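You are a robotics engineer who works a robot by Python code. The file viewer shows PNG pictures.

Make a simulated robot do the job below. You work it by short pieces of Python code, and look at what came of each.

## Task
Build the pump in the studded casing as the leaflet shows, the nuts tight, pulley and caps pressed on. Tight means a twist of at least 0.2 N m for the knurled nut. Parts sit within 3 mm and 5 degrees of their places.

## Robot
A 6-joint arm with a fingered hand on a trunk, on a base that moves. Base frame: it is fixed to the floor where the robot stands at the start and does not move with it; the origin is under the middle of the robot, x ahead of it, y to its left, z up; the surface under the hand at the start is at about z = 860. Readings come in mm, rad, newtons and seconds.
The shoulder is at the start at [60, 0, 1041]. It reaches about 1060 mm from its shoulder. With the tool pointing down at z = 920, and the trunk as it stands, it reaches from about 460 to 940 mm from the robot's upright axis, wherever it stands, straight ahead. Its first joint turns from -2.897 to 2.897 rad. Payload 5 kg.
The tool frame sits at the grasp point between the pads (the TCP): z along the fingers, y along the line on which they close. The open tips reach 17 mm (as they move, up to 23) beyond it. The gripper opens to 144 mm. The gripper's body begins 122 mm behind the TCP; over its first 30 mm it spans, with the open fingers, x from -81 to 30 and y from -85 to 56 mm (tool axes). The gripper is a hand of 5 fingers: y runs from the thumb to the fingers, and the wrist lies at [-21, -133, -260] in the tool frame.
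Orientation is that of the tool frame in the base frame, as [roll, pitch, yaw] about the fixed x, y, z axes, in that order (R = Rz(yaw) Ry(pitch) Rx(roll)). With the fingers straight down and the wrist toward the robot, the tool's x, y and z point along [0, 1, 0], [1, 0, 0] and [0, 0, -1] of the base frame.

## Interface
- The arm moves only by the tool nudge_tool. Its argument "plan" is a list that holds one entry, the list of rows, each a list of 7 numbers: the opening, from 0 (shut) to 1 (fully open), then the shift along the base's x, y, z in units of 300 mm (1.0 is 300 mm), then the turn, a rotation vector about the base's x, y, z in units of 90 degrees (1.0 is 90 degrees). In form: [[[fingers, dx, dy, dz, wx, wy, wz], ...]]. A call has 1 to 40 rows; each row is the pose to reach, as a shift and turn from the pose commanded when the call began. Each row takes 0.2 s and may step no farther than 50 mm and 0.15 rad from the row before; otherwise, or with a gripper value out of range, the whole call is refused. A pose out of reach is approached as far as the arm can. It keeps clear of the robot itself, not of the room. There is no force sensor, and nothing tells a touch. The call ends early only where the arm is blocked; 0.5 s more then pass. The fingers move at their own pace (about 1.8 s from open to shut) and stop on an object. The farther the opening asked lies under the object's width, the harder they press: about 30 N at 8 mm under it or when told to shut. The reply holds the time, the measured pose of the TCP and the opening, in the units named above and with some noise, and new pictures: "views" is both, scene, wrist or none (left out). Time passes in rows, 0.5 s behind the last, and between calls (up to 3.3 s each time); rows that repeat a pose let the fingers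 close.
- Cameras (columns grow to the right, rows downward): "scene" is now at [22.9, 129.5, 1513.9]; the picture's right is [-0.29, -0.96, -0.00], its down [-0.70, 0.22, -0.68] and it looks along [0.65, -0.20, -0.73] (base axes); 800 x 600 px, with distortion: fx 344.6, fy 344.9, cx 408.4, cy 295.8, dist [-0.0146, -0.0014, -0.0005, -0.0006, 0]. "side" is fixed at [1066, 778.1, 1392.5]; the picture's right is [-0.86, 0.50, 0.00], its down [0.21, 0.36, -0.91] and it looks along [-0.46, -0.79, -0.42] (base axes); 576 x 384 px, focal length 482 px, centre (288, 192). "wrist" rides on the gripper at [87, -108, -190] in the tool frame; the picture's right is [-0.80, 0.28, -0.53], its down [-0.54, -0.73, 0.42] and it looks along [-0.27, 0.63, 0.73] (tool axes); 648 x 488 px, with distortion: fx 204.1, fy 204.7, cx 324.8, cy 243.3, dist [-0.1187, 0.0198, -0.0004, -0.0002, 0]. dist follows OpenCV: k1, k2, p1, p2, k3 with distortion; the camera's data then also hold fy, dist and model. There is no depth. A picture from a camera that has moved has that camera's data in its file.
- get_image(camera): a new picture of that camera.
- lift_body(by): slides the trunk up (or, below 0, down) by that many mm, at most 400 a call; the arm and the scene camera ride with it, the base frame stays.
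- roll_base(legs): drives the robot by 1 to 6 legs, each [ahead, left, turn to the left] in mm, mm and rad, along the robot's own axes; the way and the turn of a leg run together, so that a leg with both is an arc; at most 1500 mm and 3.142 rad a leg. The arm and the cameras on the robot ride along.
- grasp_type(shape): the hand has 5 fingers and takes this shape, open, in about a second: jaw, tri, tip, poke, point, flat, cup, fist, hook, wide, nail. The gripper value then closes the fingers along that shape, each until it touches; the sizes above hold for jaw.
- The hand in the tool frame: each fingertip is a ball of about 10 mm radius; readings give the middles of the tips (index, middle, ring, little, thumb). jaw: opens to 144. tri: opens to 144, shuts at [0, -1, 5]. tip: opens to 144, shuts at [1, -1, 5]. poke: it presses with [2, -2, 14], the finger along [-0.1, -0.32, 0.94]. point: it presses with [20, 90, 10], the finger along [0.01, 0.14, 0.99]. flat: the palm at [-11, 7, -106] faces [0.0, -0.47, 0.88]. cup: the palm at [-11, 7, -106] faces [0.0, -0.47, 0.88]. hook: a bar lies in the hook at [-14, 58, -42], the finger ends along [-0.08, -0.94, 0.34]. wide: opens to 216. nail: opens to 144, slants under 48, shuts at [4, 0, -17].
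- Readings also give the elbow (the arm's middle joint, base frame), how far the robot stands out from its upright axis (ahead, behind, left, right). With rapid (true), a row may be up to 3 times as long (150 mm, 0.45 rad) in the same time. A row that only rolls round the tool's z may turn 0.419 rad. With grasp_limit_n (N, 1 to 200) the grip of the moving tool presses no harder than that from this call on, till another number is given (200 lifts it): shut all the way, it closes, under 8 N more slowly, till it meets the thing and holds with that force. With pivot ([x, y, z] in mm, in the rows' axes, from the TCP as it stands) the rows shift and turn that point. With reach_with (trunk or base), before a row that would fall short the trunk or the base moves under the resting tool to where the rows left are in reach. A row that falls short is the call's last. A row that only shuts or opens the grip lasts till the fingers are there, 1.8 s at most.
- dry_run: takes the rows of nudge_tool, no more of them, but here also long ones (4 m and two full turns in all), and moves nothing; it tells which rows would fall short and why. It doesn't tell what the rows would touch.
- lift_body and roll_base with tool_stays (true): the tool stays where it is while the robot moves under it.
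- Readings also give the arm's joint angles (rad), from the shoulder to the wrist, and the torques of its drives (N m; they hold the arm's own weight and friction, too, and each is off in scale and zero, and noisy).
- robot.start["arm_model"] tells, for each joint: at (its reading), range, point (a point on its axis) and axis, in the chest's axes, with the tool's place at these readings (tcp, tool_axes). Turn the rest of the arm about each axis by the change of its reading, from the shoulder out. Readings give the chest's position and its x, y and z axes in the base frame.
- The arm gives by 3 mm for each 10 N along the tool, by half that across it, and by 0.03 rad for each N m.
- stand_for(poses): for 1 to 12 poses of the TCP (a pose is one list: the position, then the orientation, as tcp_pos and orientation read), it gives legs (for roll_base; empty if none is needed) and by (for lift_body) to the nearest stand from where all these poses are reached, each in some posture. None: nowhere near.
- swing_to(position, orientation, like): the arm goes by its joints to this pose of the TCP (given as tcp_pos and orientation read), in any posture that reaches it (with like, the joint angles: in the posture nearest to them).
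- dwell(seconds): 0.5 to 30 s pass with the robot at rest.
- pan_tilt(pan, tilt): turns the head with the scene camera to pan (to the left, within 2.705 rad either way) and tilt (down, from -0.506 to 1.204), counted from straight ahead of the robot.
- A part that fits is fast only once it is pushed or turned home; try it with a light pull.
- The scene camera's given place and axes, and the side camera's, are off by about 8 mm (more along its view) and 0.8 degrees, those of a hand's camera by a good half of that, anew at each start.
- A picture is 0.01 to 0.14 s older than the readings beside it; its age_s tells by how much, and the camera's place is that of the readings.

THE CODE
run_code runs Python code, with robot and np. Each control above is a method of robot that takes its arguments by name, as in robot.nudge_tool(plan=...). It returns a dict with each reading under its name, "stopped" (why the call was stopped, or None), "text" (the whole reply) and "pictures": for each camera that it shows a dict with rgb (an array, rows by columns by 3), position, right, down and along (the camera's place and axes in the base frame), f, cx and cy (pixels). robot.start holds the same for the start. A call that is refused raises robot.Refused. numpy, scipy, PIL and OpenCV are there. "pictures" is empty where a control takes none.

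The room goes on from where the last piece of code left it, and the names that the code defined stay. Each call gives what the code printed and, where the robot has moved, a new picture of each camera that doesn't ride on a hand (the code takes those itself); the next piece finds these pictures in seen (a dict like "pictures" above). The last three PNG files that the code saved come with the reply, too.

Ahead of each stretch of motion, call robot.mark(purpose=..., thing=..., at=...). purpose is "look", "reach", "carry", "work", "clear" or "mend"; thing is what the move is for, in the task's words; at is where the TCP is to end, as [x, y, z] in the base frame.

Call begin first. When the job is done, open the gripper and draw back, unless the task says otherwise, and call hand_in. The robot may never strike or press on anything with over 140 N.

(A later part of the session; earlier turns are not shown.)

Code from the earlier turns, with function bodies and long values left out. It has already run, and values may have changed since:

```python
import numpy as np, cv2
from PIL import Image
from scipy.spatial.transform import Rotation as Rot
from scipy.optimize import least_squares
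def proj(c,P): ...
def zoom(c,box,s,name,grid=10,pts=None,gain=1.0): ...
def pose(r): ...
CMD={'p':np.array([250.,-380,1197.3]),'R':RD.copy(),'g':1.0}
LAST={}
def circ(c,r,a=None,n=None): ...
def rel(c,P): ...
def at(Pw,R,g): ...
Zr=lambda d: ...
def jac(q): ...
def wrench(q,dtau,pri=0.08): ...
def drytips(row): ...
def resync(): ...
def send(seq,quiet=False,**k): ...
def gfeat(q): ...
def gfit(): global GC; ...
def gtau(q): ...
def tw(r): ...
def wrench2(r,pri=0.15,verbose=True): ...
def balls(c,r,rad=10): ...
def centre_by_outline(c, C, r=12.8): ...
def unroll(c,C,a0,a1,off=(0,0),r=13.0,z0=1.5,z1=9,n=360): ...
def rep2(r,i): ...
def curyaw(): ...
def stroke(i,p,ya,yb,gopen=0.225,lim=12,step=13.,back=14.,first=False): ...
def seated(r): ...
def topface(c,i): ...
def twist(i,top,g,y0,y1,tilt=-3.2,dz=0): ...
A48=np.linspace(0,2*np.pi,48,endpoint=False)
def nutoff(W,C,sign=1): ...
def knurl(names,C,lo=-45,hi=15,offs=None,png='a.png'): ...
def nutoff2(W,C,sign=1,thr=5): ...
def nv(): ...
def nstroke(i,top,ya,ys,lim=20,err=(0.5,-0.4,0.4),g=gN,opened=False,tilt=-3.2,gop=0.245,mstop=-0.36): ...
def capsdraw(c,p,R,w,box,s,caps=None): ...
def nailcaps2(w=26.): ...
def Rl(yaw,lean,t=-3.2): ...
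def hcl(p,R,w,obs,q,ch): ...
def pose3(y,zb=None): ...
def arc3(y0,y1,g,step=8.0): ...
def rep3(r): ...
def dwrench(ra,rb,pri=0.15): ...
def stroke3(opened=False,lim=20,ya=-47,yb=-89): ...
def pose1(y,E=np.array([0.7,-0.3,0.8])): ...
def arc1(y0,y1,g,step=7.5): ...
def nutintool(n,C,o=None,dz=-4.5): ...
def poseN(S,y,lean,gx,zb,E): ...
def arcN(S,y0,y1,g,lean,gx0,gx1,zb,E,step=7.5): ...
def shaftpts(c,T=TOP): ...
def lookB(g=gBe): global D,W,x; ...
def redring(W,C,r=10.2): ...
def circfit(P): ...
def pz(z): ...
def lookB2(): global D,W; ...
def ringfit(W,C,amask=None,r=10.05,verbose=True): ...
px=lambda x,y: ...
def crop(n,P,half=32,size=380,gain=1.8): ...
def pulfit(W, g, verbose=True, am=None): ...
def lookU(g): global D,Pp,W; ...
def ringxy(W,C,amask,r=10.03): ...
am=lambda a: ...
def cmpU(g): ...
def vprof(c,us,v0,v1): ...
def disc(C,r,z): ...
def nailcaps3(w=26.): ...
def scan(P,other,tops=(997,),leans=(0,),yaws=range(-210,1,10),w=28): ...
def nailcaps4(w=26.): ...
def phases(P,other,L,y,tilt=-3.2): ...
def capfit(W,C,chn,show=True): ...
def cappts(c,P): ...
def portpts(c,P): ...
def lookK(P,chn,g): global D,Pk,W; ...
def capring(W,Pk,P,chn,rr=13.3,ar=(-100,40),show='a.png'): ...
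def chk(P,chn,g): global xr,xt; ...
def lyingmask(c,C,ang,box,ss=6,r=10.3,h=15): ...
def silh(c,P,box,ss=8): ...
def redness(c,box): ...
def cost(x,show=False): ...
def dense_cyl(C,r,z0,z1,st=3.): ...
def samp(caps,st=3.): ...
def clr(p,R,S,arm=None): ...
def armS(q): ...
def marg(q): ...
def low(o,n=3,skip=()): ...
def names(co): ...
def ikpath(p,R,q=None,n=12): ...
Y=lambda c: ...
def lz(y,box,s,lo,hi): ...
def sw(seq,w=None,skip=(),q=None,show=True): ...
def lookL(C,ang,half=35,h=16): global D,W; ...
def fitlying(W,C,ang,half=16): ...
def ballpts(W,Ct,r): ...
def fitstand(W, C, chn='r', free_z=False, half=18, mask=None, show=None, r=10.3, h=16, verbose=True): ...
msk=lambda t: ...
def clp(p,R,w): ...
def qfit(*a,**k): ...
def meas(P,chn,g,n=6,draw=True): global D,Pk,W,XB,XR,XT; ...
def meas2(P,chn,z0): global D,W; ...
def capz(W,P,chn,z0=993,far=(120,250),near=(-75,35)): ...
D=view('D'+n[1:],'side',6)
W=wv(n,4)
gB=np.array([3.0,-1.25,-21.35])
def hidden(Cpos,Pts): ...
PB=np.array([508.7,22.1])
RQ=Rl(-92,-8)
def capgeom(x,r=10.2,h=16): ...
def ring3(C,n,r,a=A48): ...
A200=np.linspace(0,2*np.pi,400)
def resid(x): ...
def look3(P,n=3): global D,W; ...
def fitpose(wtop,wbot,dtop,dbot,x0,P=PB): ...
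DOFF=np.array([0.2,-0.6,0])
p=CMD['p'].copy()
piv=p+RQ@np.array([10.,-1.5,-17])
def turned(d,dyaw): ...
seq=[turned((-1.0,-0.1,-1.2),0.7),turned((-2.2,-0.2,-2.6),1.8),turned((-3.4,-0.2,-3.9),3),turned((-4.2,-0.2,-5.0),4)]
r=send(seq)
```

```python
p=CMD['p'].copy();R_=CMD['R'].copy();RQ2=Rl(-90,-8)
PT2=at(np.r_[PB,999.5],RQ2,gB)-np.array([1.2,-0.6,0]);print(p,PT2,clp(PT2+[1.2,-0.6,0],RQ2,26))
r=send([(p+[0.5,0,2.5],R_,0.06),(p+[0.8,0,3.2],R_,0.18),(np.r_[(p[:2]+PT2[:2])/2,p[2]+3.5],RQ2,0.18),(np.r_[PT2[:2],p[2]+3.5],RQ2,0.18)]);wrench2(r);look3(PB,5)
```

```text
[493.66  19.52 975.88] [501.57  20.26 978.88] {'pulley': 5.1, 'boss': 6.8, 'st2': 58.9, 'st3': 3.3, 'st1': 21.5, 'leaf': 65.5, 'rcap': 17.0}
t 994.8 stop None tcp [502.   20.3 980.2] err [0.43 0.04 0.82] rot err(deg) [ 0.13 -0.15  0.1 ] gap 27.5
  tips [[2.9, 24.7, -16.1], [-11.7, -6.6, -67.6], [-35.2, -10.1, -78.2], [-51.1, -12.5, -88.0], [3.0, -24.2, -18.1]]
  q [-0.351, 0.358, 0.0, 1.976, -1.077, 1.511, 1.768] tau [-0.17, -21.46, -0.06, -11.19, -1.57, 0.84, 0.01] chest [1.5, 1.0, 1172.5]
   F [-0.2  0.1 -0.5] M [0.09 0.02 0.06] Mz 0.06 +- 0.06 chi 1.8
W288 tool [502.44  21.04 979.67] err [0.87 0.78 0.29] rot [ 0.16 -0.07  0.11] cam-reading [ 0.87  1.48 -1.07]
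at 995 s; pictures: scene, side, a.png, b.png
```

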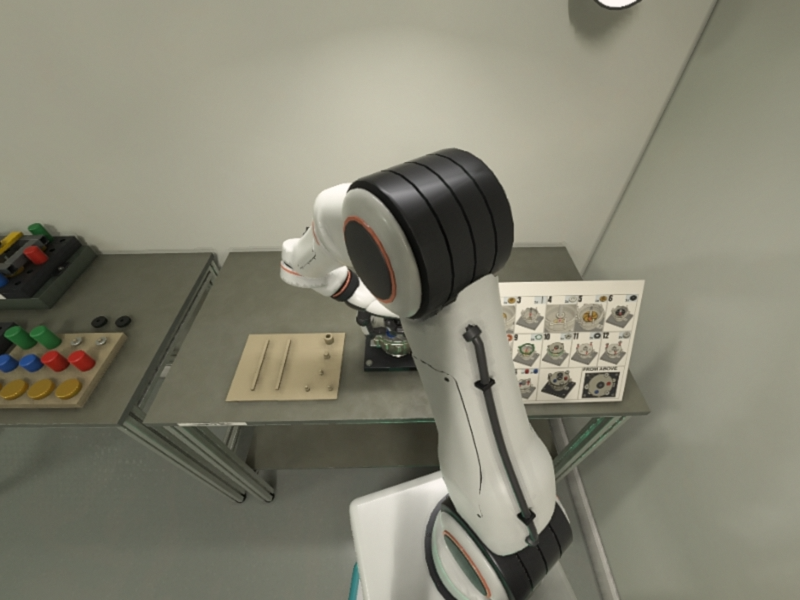

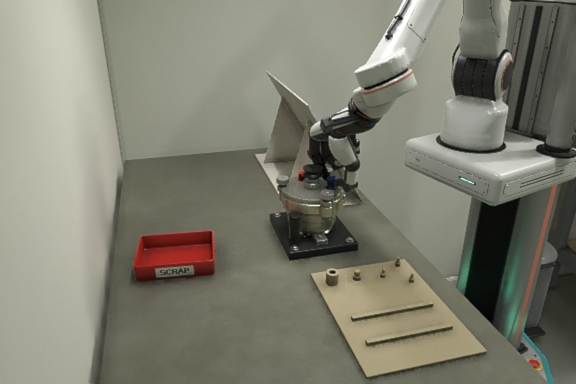

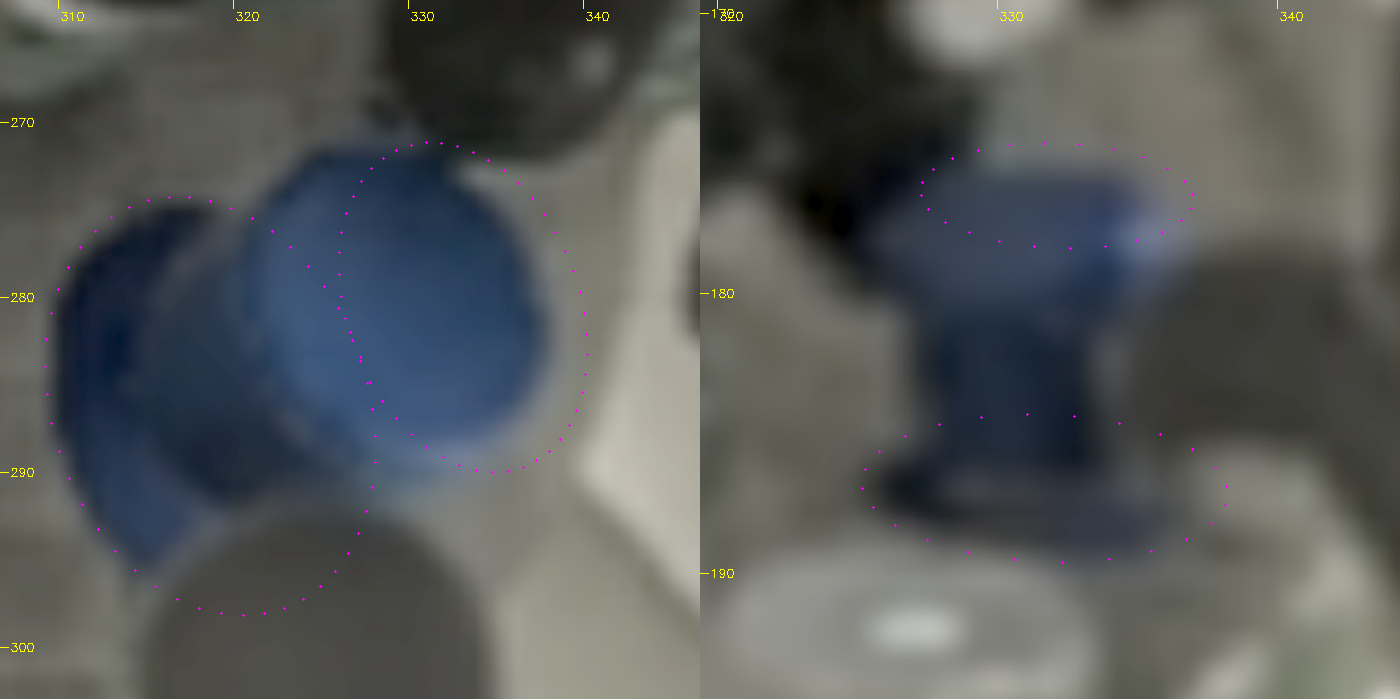

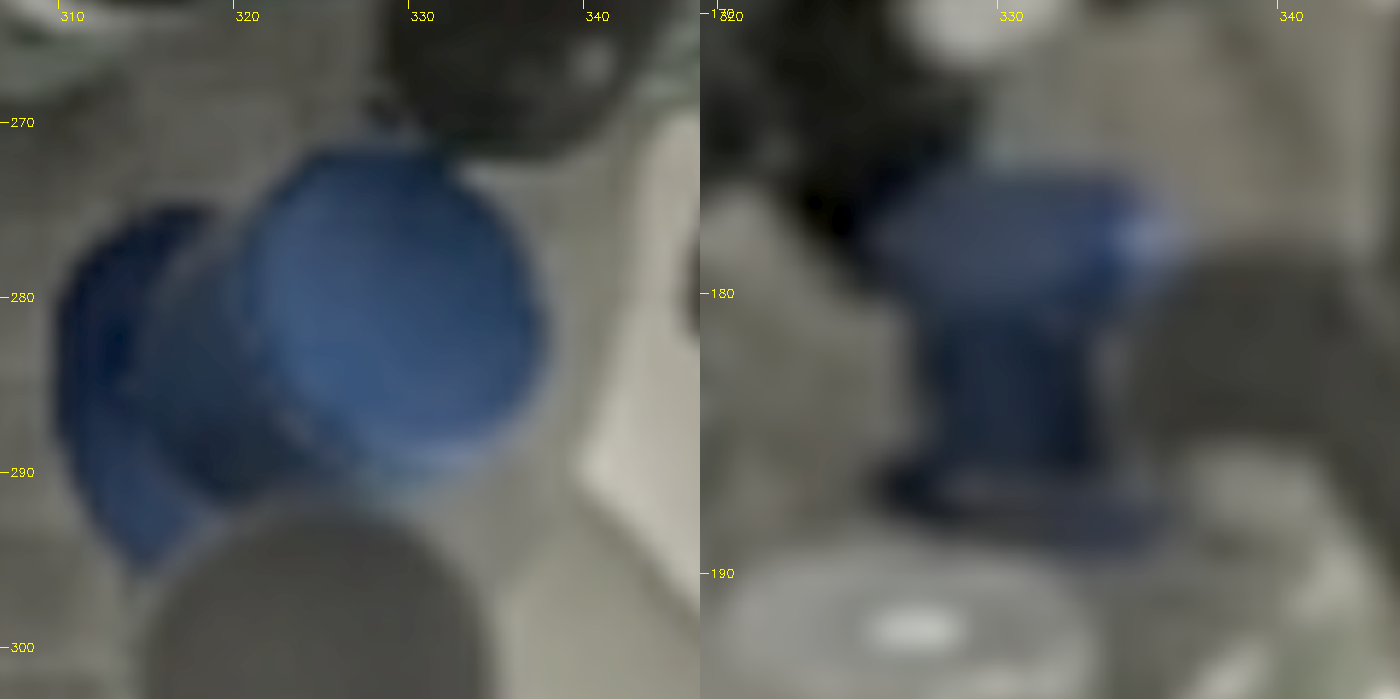

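```python
Trel,nn=fitpose([(321,278),(322,274.5),(325,271.8),(328.5,271.5),(333,273.3),(336.3,277),(338,282),(337,286.5),(333.5,289.6),(329,289.6),(324.5,286.5),(321.8,282.5)],[(314.2,284),(314.8,280),(317.2,276.6),(315.3,288.3),(318.3,291.8)],[(326,178),(328,175.9),(331,175.4),(334.3,175.9),(336,178),(330.5,180.6)],[(328.3,186),(331,186.4),(333,186.1)],[511,22,999,0.2,0.1])
```

```text
top [ 4.2  1.6 12.6] tilt [10.5  4.8] mouth [ 1.2  0.3 -3.1] pinch [-0.4 -0.7  9.5] res [0.3 0.4 0.3 0.1 0.2 0.1 0.3 0.3 0.2 0.  0.3 0.  0.1 0.  0.3 0.  0.1 0.1 0.2 0.3 0.1 0.6 0.3 0.3 0.3 0.3]
at 995 s; pictures: c.png
```

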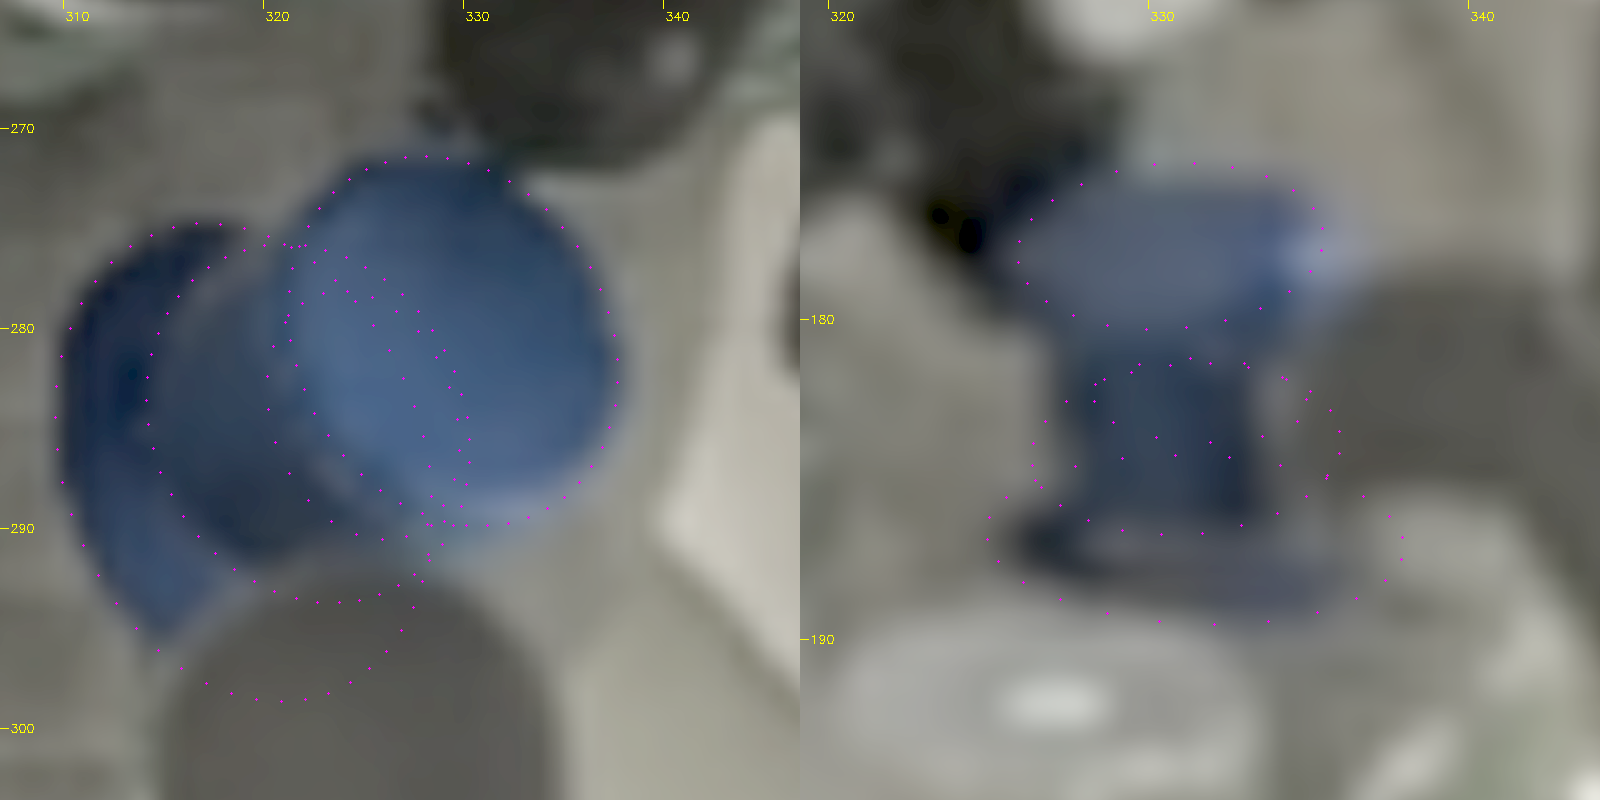

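```python
RQ3=Rl(-96,-8);gN=np.array([4.0,-1.0,-1.4]);errB=np.array([0.9,-0.3,0])
def nailat(dx,dy,ztop): return at(np.r_[PB+[dx,dy],ztop],RQ3,gN)-errB
p=CMD['p'].copy();A1=nailat(1.0,0.7,1004.5)
seq=[(p+[0,0,6],RQ2,0.18),(p+[0.5,0,14],Rl(-93,-8),0.18),(np.r_[A1[:2],1001.5],RQ3,0.17),(A1+[0,0,1.5],RQ3,0.15),(A1+[0,0,1.5],RQ3,0.0),
 (nailat(0.9,0.6,1002.5),RQ3,0.),(nailat(0.2,0.4,1000.8),RQ3,0.),(nailat(-0.9,0,999.5),RQ3,0.),(nailat(-2,-0.4,998.2),RQ3,0.),(nailat(-2.6,-0.6,996.8),RQ3,0.)]
for s_ in seq: print(s_[0].round(1),{k:v for k,v in clp(s_[0]+errB,s_[1],s_[2]*144+1).items() if v<15})
```

```text
[501.6  20.3 985.4] {'pulley': 4.0, 'boss': 9.9, 'st3': 6.6}
[502.1  20.3 993.4] {'pulley': 4.9, 'boss': 11.8, 'st3': 12.0}
[ 504.6   22.5 1001.5] {'pulley': 3.5, 'boss': 14.3}
[ 504.6   22.5 1005.2] {'pulley': 3.8}
[ 504.6   22.5 1005.2] {'pulley': 2.7}
[ 504.5   22.4 1001.7] {'pulley': 1.5}
[ 503.8   22.2 1000. ] {'pulley': 1.9, 'boss': 14.4}
[502.7  21.8 998.7] {'pulley': 2.9, 'boss': 14.5}
[501.6  21.4 997.4] {'pulley': 4.0, 'boss': 14.6}
[501.   21.2 996. ] {'pulley': 4.5, 'boss': 14.3}
at 995 s; pictures: none, as the robot has not moved
```

```python
RQ3=Rl(-103,-8);A1=nailat(0.5,0.7,1004.5)
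seq=[(p+[0,0,6],Rl(-91,-8),0.18),(p+[0.5,0.5,14],Rl(-96,-8),0.18),(np.r_[A1[:2],1001.5],RQ3,0.17),(A1+[0,0,1.5],RQ3,0.15),(A1+[0,0,1.5],RQ3,0.0),
 (nailat(0.5,0.6,1002.5),RQ3,0.),(nailat(-0.1,0.4,1000.8),RQ3,0.),(nailat(-1.2,0,999.5),RQ3,0.),(nailat(-2.3,-0.4,998.2),RQ3,0.),(nailat(-2.9,-0.6,996.8),RQ3,0.)]
mn=min(min(clp(s_[0]+errB,s_[1],s_[2]*144+1).values()) for s_ in seq);print(mn);assert mn>3
robot.mark(purpose='mend',thing='blue cap, right it on its port',at=[float(x) for x in seq[-1][0]])
r=send(seq,grasp_limit_n=25);wrench2(r);look3(PB,5)
```

```text
4.5
t 998.4 stop None tcp [500.7  20.8 997. ] err [ 0.08 -0.88  0.97] rot err(deg) [-0.   -0.33  0.04] gap 0.0
  tips [[4.9, 5.6, -16.8], [-11.3, -4.8, -82.2], [-35.5, -7.9, -92.0], [-52.4, -8.7, -99.3], [3.0, -8.7, -19.2]]
  q [-0.321, 0.391, 0.0, 1.873, -1.04, 1.689, 1.785] tau [-0.56, -22.1, 0.12, -11.83, -1.55, 1.08, 0.02] chest [1.6, 1.0, 1172.6]
   F [-0.5  0.7  0.4] M [-0.03  0.03  0.03] Mz 0.03 +- 0.06 chi 3.1
W289 tool [501.68  21.23 996.96] err [ 1.06 -0.45  0.93] rot [-0.03 -0.24  0.07] cam-reading [ 1.96  0.87 -0.08]
at 998 s; pictures: scene, side, a.png, b.png
```

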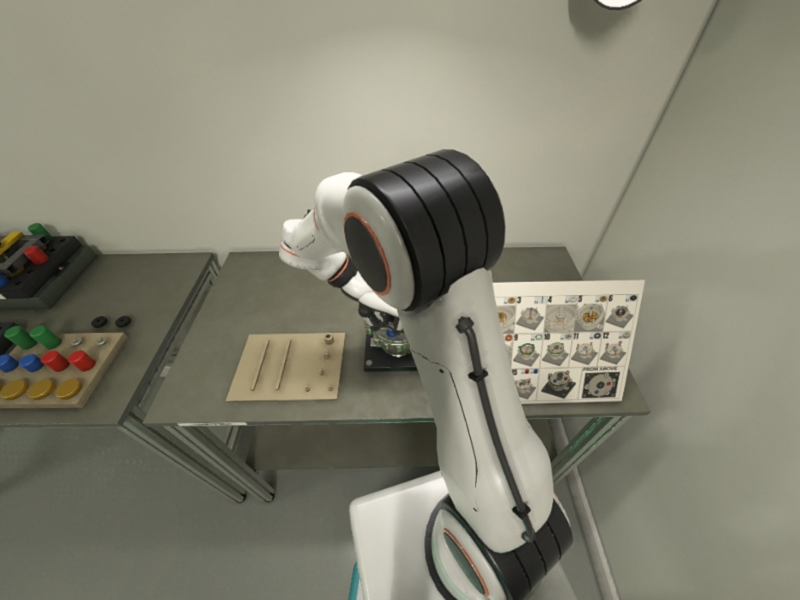

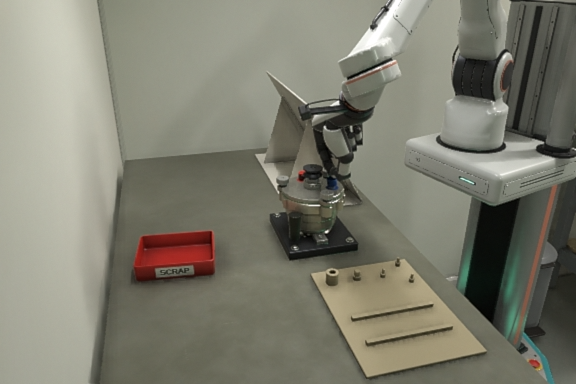

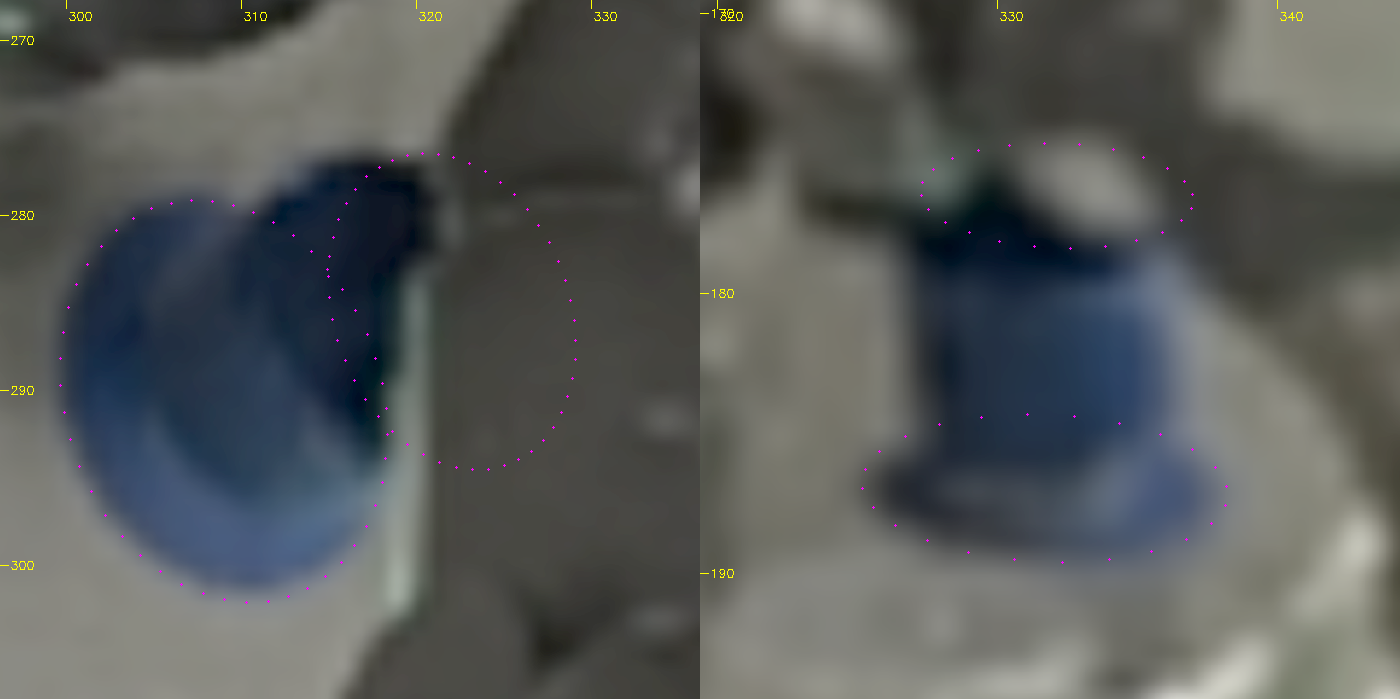

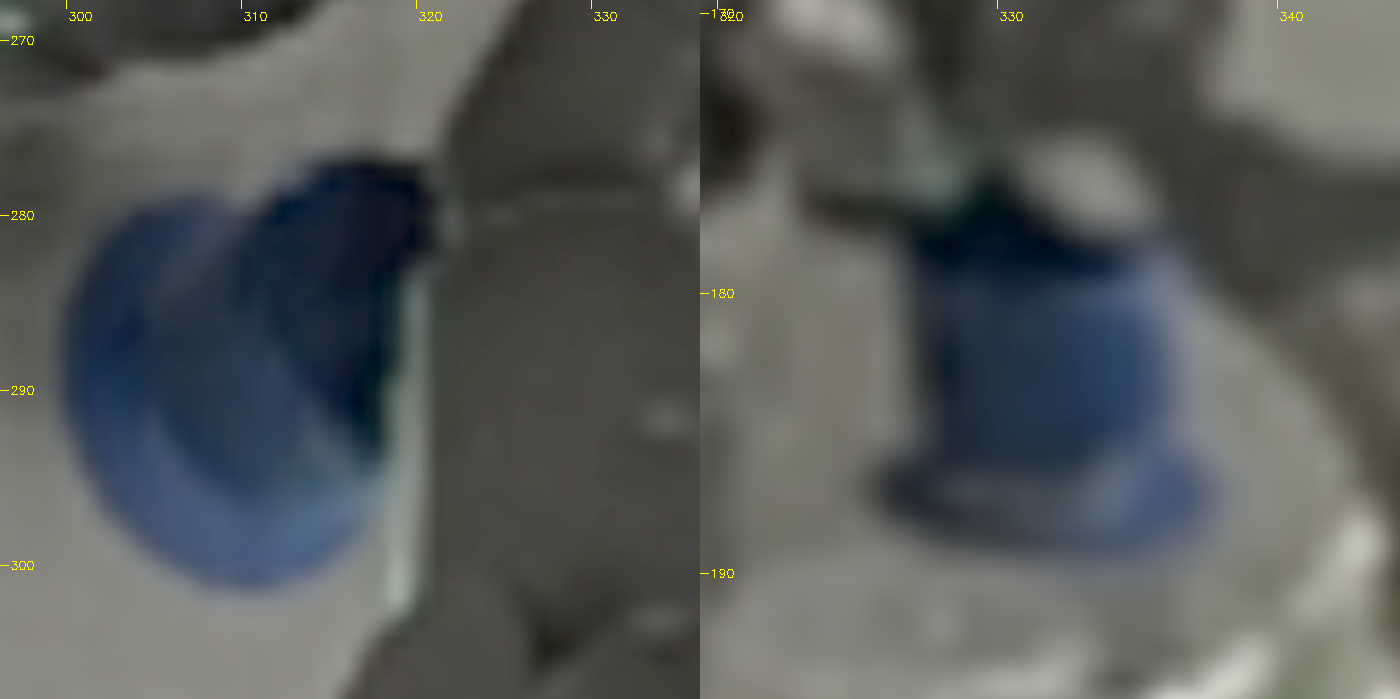

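```python
Trel,nn=fitpose([(311.3,283),(312,279.7),(314.2,277.3),(317.5,276.5),(312,287.5),(314,291.5),(317,294.6)],[(304.5,287),(305.2,283.3),(307.5,280.4),(305.3,292),(308,295.5),(311,296.8)],[(328.3,179.1),(331,179.9),(334,179.6)],[(328.3,185.8),(331,186.4),(333.5,186.1)],[510,22,998,0.08,0.02])
```

```text
top [ 3.6  1.5 13.2] tilt [7.  5.8] mouth [ 1.7 -0.1 -2.6] pinch [-0.3  0.6 27.5] res [0.  0.4 0.4 0.  0.4 0.2 0.6 0.3 0.1 0.1 0.  0.2 0.  0.4 0.1 0.3 0.2 0.  0.1]
at 998 s; pictures: c.png
```

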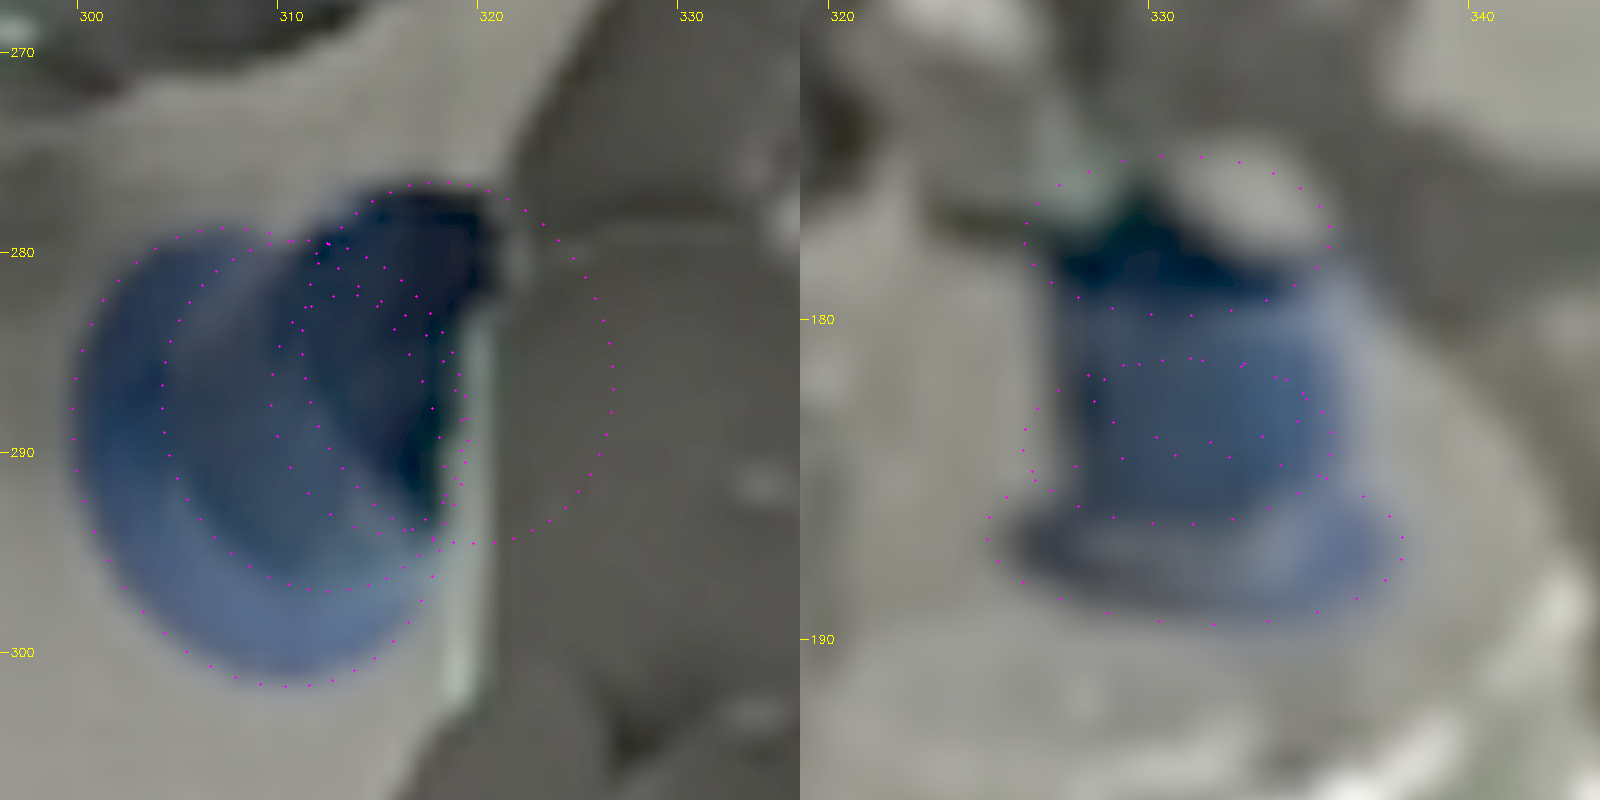

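```python
p=CMD['p'].copy()
r=send([(p+[-0.7,-0.3,-1.2],RQ3,0.),(p+[-1.4,-0.6,-2.4],RQ3,0.),(p+[-1.8,-0.8,-3.6],RQ3,0.)]);wrench2(r);look3(PB,5)
```

```text
t 999.4 stop None tcp [501.3  21.1 993.5] err [2.48 0.22 1.07] rot err(deg) [-0.   -0.33  0.04] gap 0.0
  tips [[4.9, 5.6, -16.8], [-12.0, -4.2, -83.6], [-36.0, -5.2, -93.5], [-53.6, -8.4, -99.2], [3.0, -8.7, -19.2]]
  q [-0.319, 0.394, 0.0, 1.88, -1.037, 1.679, 1.794] tau [-0.16, -22.58, -0.05, -11.46, -1.44, 0.9, 0.03] chest [1.6, 1.0, 1172.5]
   F [-0.2  0.3 -0.2] M [ 0.1  -0.01  0.03] Mz 0.03 +- 0.06 chi 1.8
W290 tool [501.33  21.32 993.08] err [2.52 0.44 0.65] rot [ 0.04 -0.27  0.08] cam-reading [ 0.07  0.44 -0.84]
at 999 s; pictures: scene, side, a.png, b.png
```

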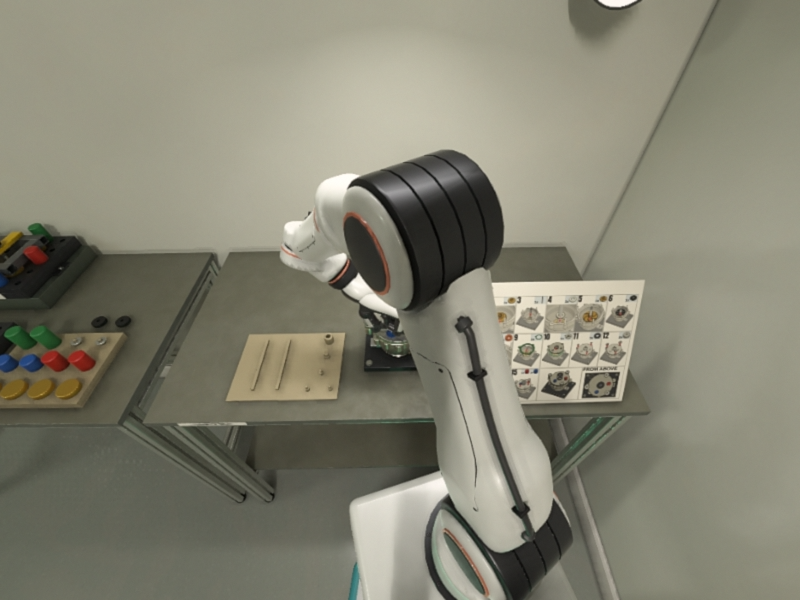

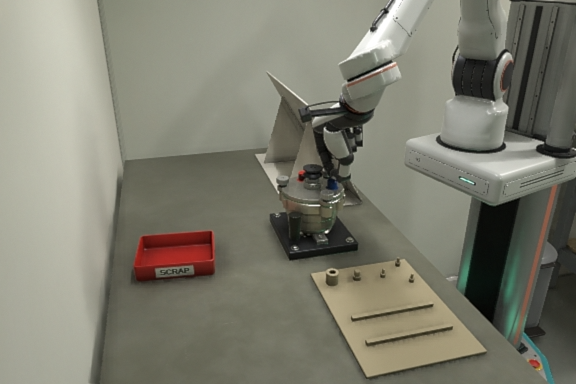

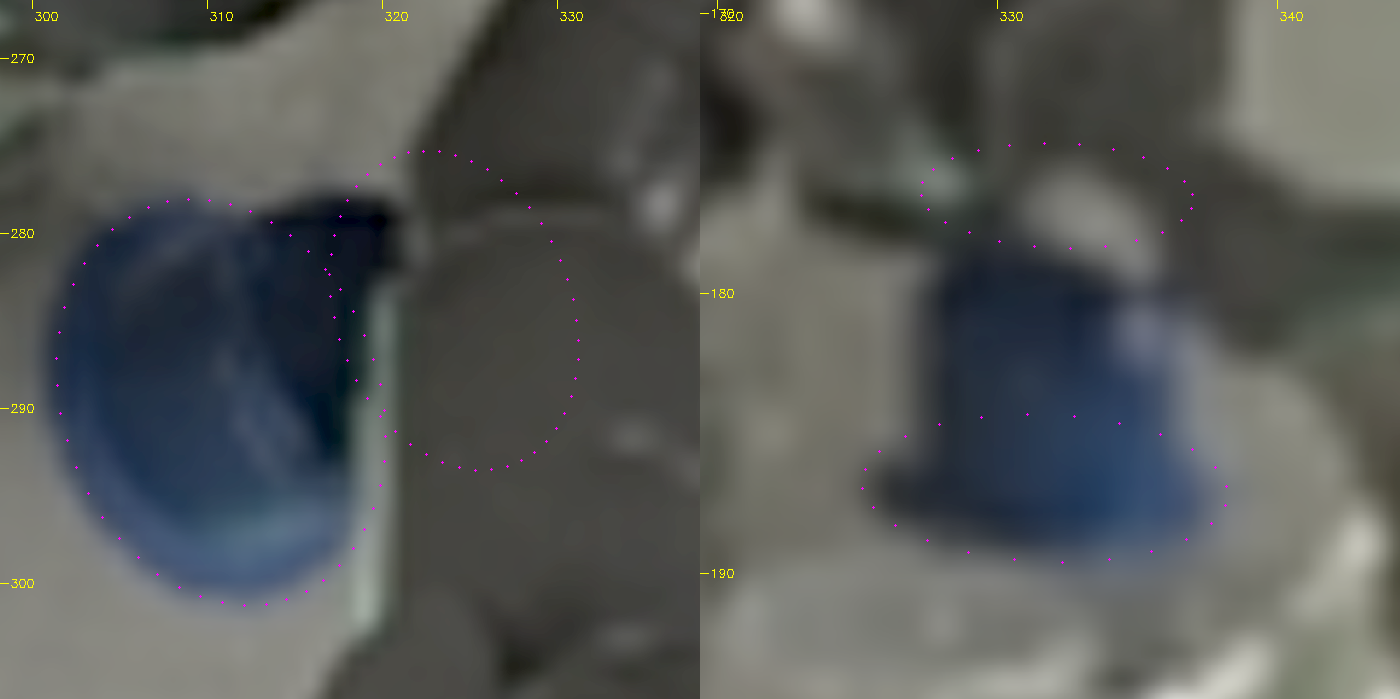

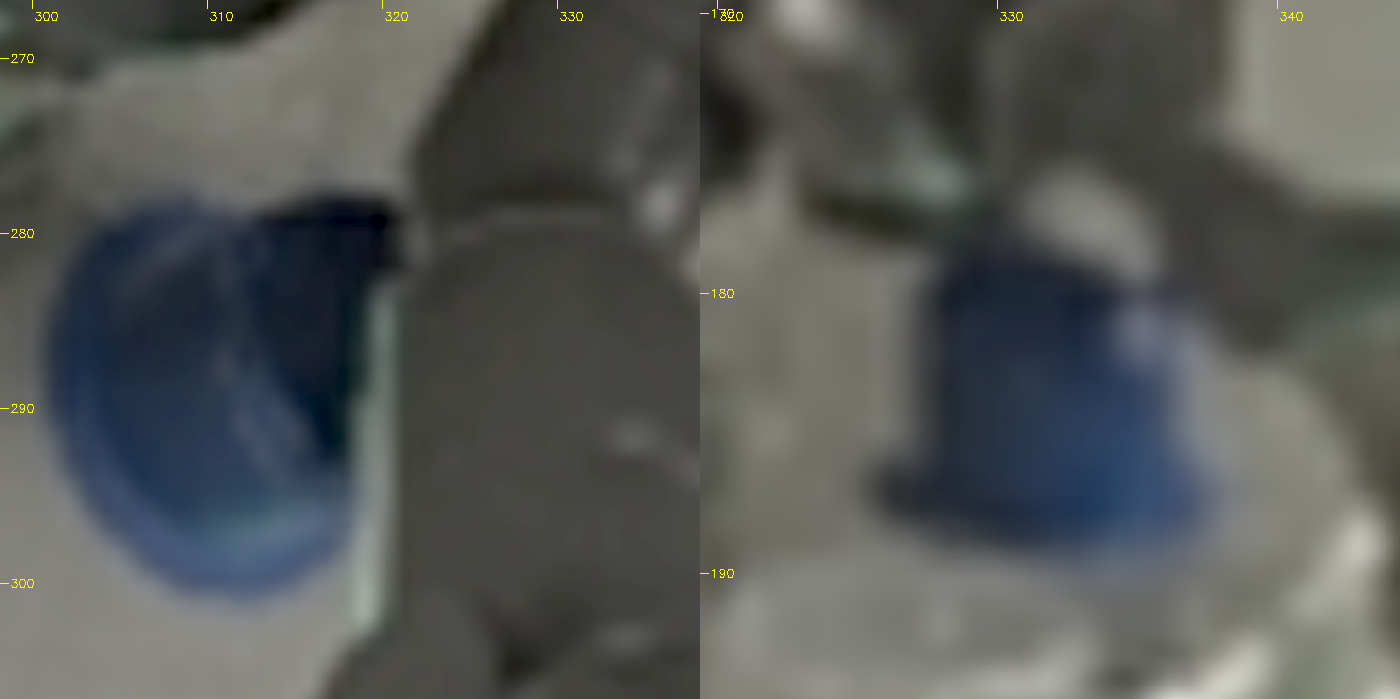

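```python
print('nails',(W['tp']+W['tR']@gN)[:2]-PB)
p=CMD['p'].copy();d=np.array([1.6,0.2,0])
for z in (993,989,986): print(z,{k:v for k,v in clp(np.r_[W['tp'][:2]+d[:2]+[0.5,0],z],RQ3,2).items() if v<15})
robot.mark(purpose='work',thing='blue cap, press on',at=[float(p[0]+3),float(p[1]),987.])
r=send([(p+d,RQ3,0.)]+[(np.r_[(p+d)[:2],z],RQ3,0.) for z in (990,987,984,981,978,975.5)]);wrench2(r);look3(PB,5)
```

```text
nails [-3.09 -0.66]
993 {'pulley': 6.6, 'boss': 13.9, 'st3': 14.1}
989 {'pulley': 6.6, 'boss': 12.9, 'st3': 11.2}
986 {'pulley': 6.6, 'boss': 12.6, 'st3': 9.3}
t 1001.0 stop None tcp [502.6  20.4 985.9] err [ 2.18 -0.68 10.4 ] rot err(deg) [-0.15 -0.94 -0.13] gap 0.0
  tips [[6.3, 3.4, -19.6], [-12.0, -3.0, -82.7], [-36.0, -5.2, -93.5], [-51.8, -8.2, -100.3], [1.7, -7.0, -21.6]]
  q [-0.321, 0.408, 0.0, 1.883, -1.03, 1.651, 1.826] tau [-0.93, -13.21, -0.01, -7.23, 0.2, -1.61, -0.17] chest [0.1, 0.4, 1171.8]
   F [  4.3   1.4 -25.1] M [ 0.11 -0.    0.28] Mz 0.28 +- 0.06 chi 1.0
W291 tool [502.77  20.31 985.9 ] err [ 2.36 -0.77 10.4 ] rot [-0.11 -0.97 -0.09] cam-reading [ 0.35 -0.18 -0.  ]
at 1001 s; pictures: scene, side, a.png, b.png
```

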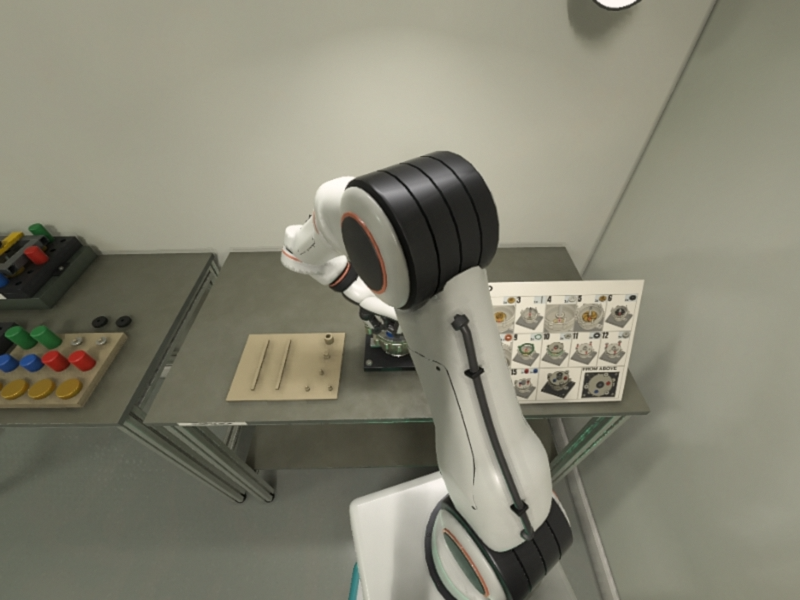

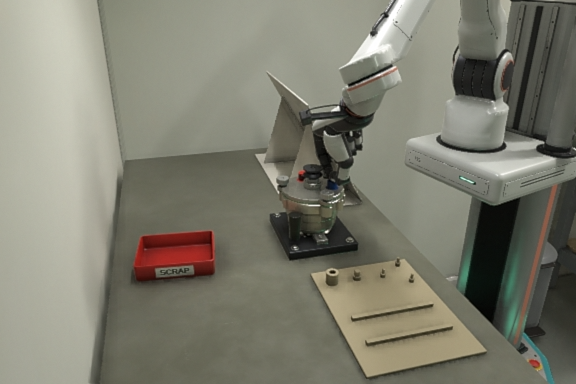

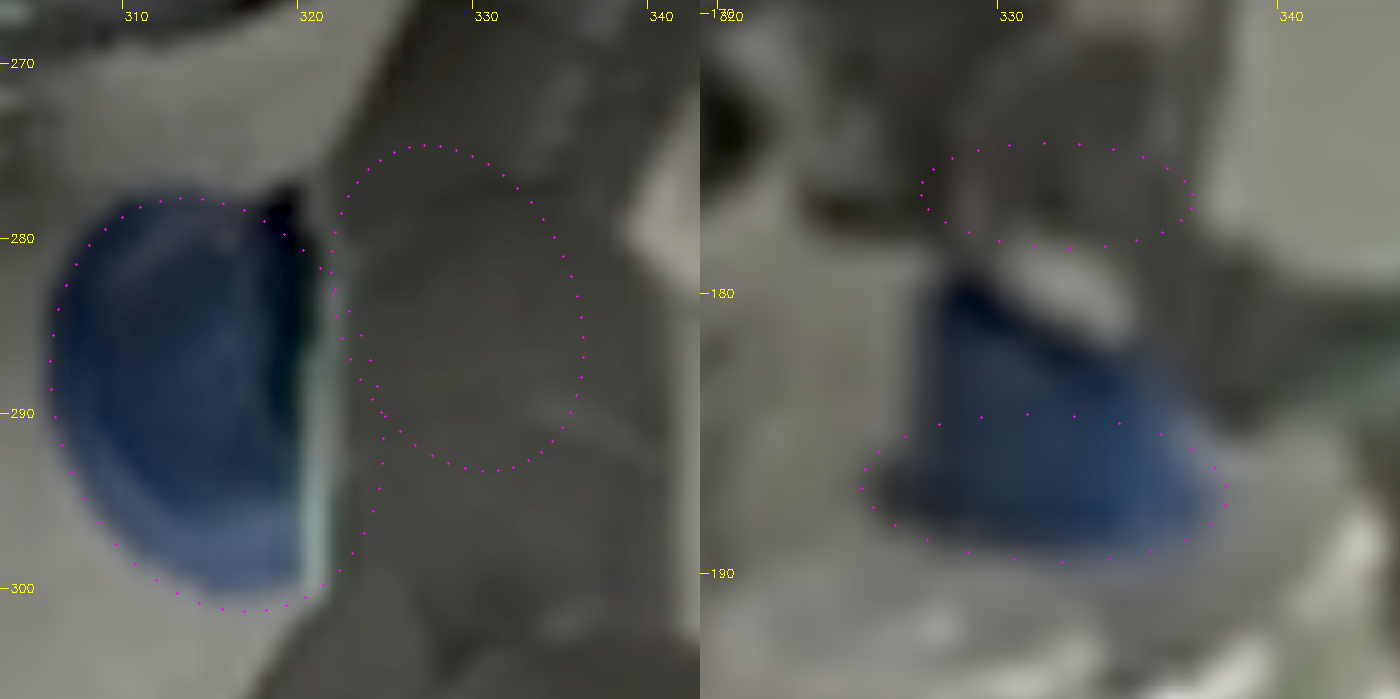

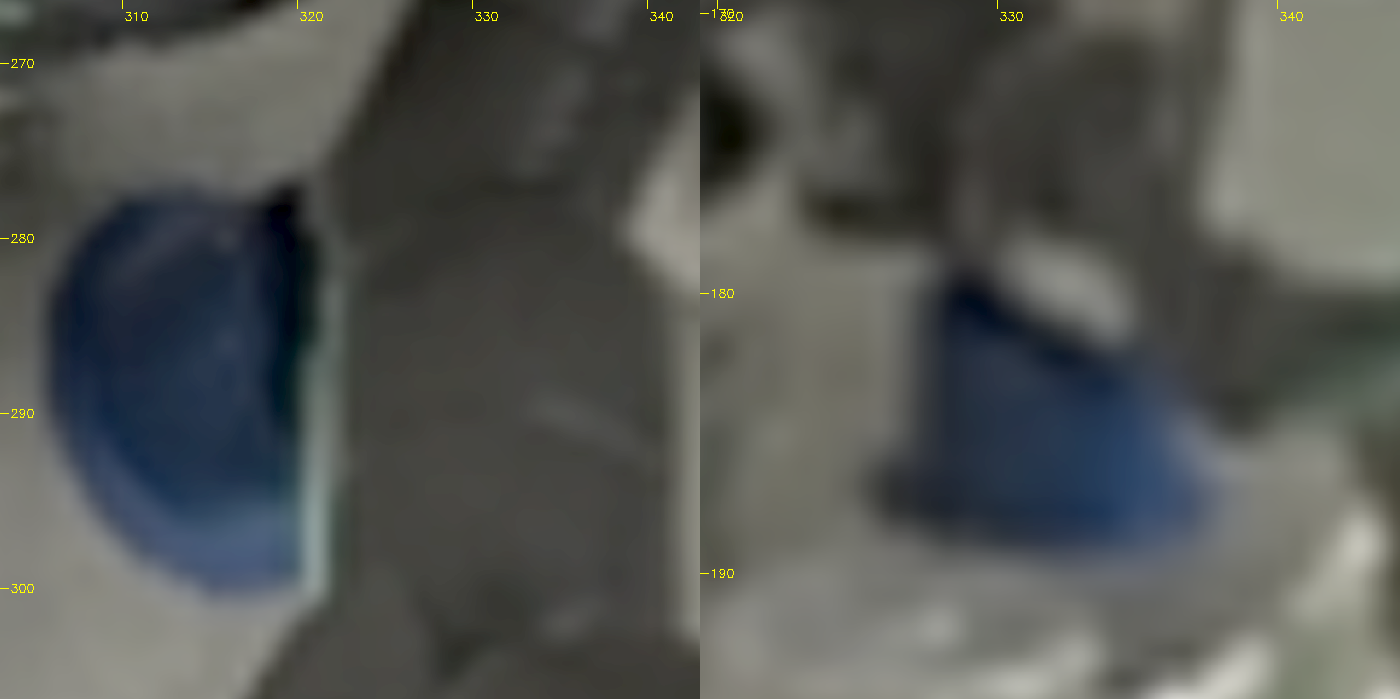

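```python
p=CMD['p'].copy()
r=send([(p+[0,0,-2.2],RQ3,0.)]);wrench2(r)
RQ4=Rl(-89,-8);PT=at(np.r_[PB,992.8],RQ4,np.array([3.0,-1.2,-19.8]))-np.array([1.7,-0.4,0.8]);print(PT,clp(PT+[1.7,-0.4,0.8],RQ4,25))
robot.mark(purpose='work',thing='blue cap, light test pull',at=[float(x) for x in PT])
pm,_=pose(LAST);p=CMD['p'].copy()
seq=[(np.r_[p[:2],pm[2]],RQ3,0.0),(np.r_[p[:2],993.5],RQ3,0.0),(np.r_[(p[:2]+PT[:2])/2,995],Rl(-99,-8),0.10),(np.r_[PT[:2],993.5],Rl(-93,-8),0.17),(np.r_[PT[:2],988],Rl(-90,-8),0.17),(np.r_[PT[:2],982],RQ4,0.17),(np.r_[PT[:2],977],RQ4,0.17),(PT+[0,0,1],RQ4,0.17)]
r=send(seq,grasp_limit_n=3);wrench2(r)
meas2(PB,'b',992.8);capz(W,PB,'b');print('cap top in tool',rel(W,np.r_[PB,992.8]).round(1))
```

```text
t 1001.4 stop None tcp [502.7  20.4 985.7] err [ 2.28 -0.68 12.4 ] rot err(deg) [-0.03 -1.21 -0.15] gap 0.0
  tips [[6.3, 3.4, -19.6], [-12.0, -3.0, -82.7], [-36.0, -5.2, -93.5], [-52.5, -7.6, -100.8], [1.7, -7.0, -21.6]]
  q [-0.321, 0.408, 0.0, 1.883, -1.03, 1.648, 1.829] tau [-0.42, -10.53, 0.35, -6.34, 0.48, -2.25, -0.09] chest [-0.4, 0.4, 1171.8]
   F [  6.    0.7 -31.8] M [ 0.13 -0.01  0.22] Mz 0.22 +- 0.06 chi 1.5
[501.33  20.1  972.91] {'pulley': 4.6, 'boss': 4.8, 'st2': 55.5, 'st3': 3.4, 'st1': 21.8, 'leaf': 65.4, 'rcap': 13.8}
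t 1003.3 stop None tcp [501.6  20.  976.4] err [ 0.27 -0.1   2.49] rot err(deg) [0.07 0.14 0.19] gap 21.6
  tips [[4.0, 22.6, -16.2], [-13.2, -6.0, -67.1], [-36.1, -9.6, -78.9], [-52.4, -11.5, -87.7], [3.4, -24.1, -17.3]]
  q [-0.353, 0.36, 0.0, 1.984, -1.082, 1.494, 1.77] tau [0.13, -20.27, 0.21, -10.49, -1.51, 1.29, -0.02] chest [1.0, 0.9, 1172.7]
   F [-1.6 -0.8 -1. ] M [0.01 0.03 0.02] Mz 0.02 +- 0.06 chi 3.5
W292 tool [502.22  19.57 975.8 ] err [ 0.89 -0.52  1.9 ] rot [0.01 0.1  0.21] cam-reading [ 1.25 -0.86 -1.19]
   y ring [508.3   21.29] top z 992.52 side off [ 0.31 -0.51]
   b ring [508.3   21.29] top z 992.52 side off [ 0.31 -0.51]
cap top in tool [  4.1  -1.4 -17.9]
at 1003 s; pictures: scene, side, a.png, b.png
```

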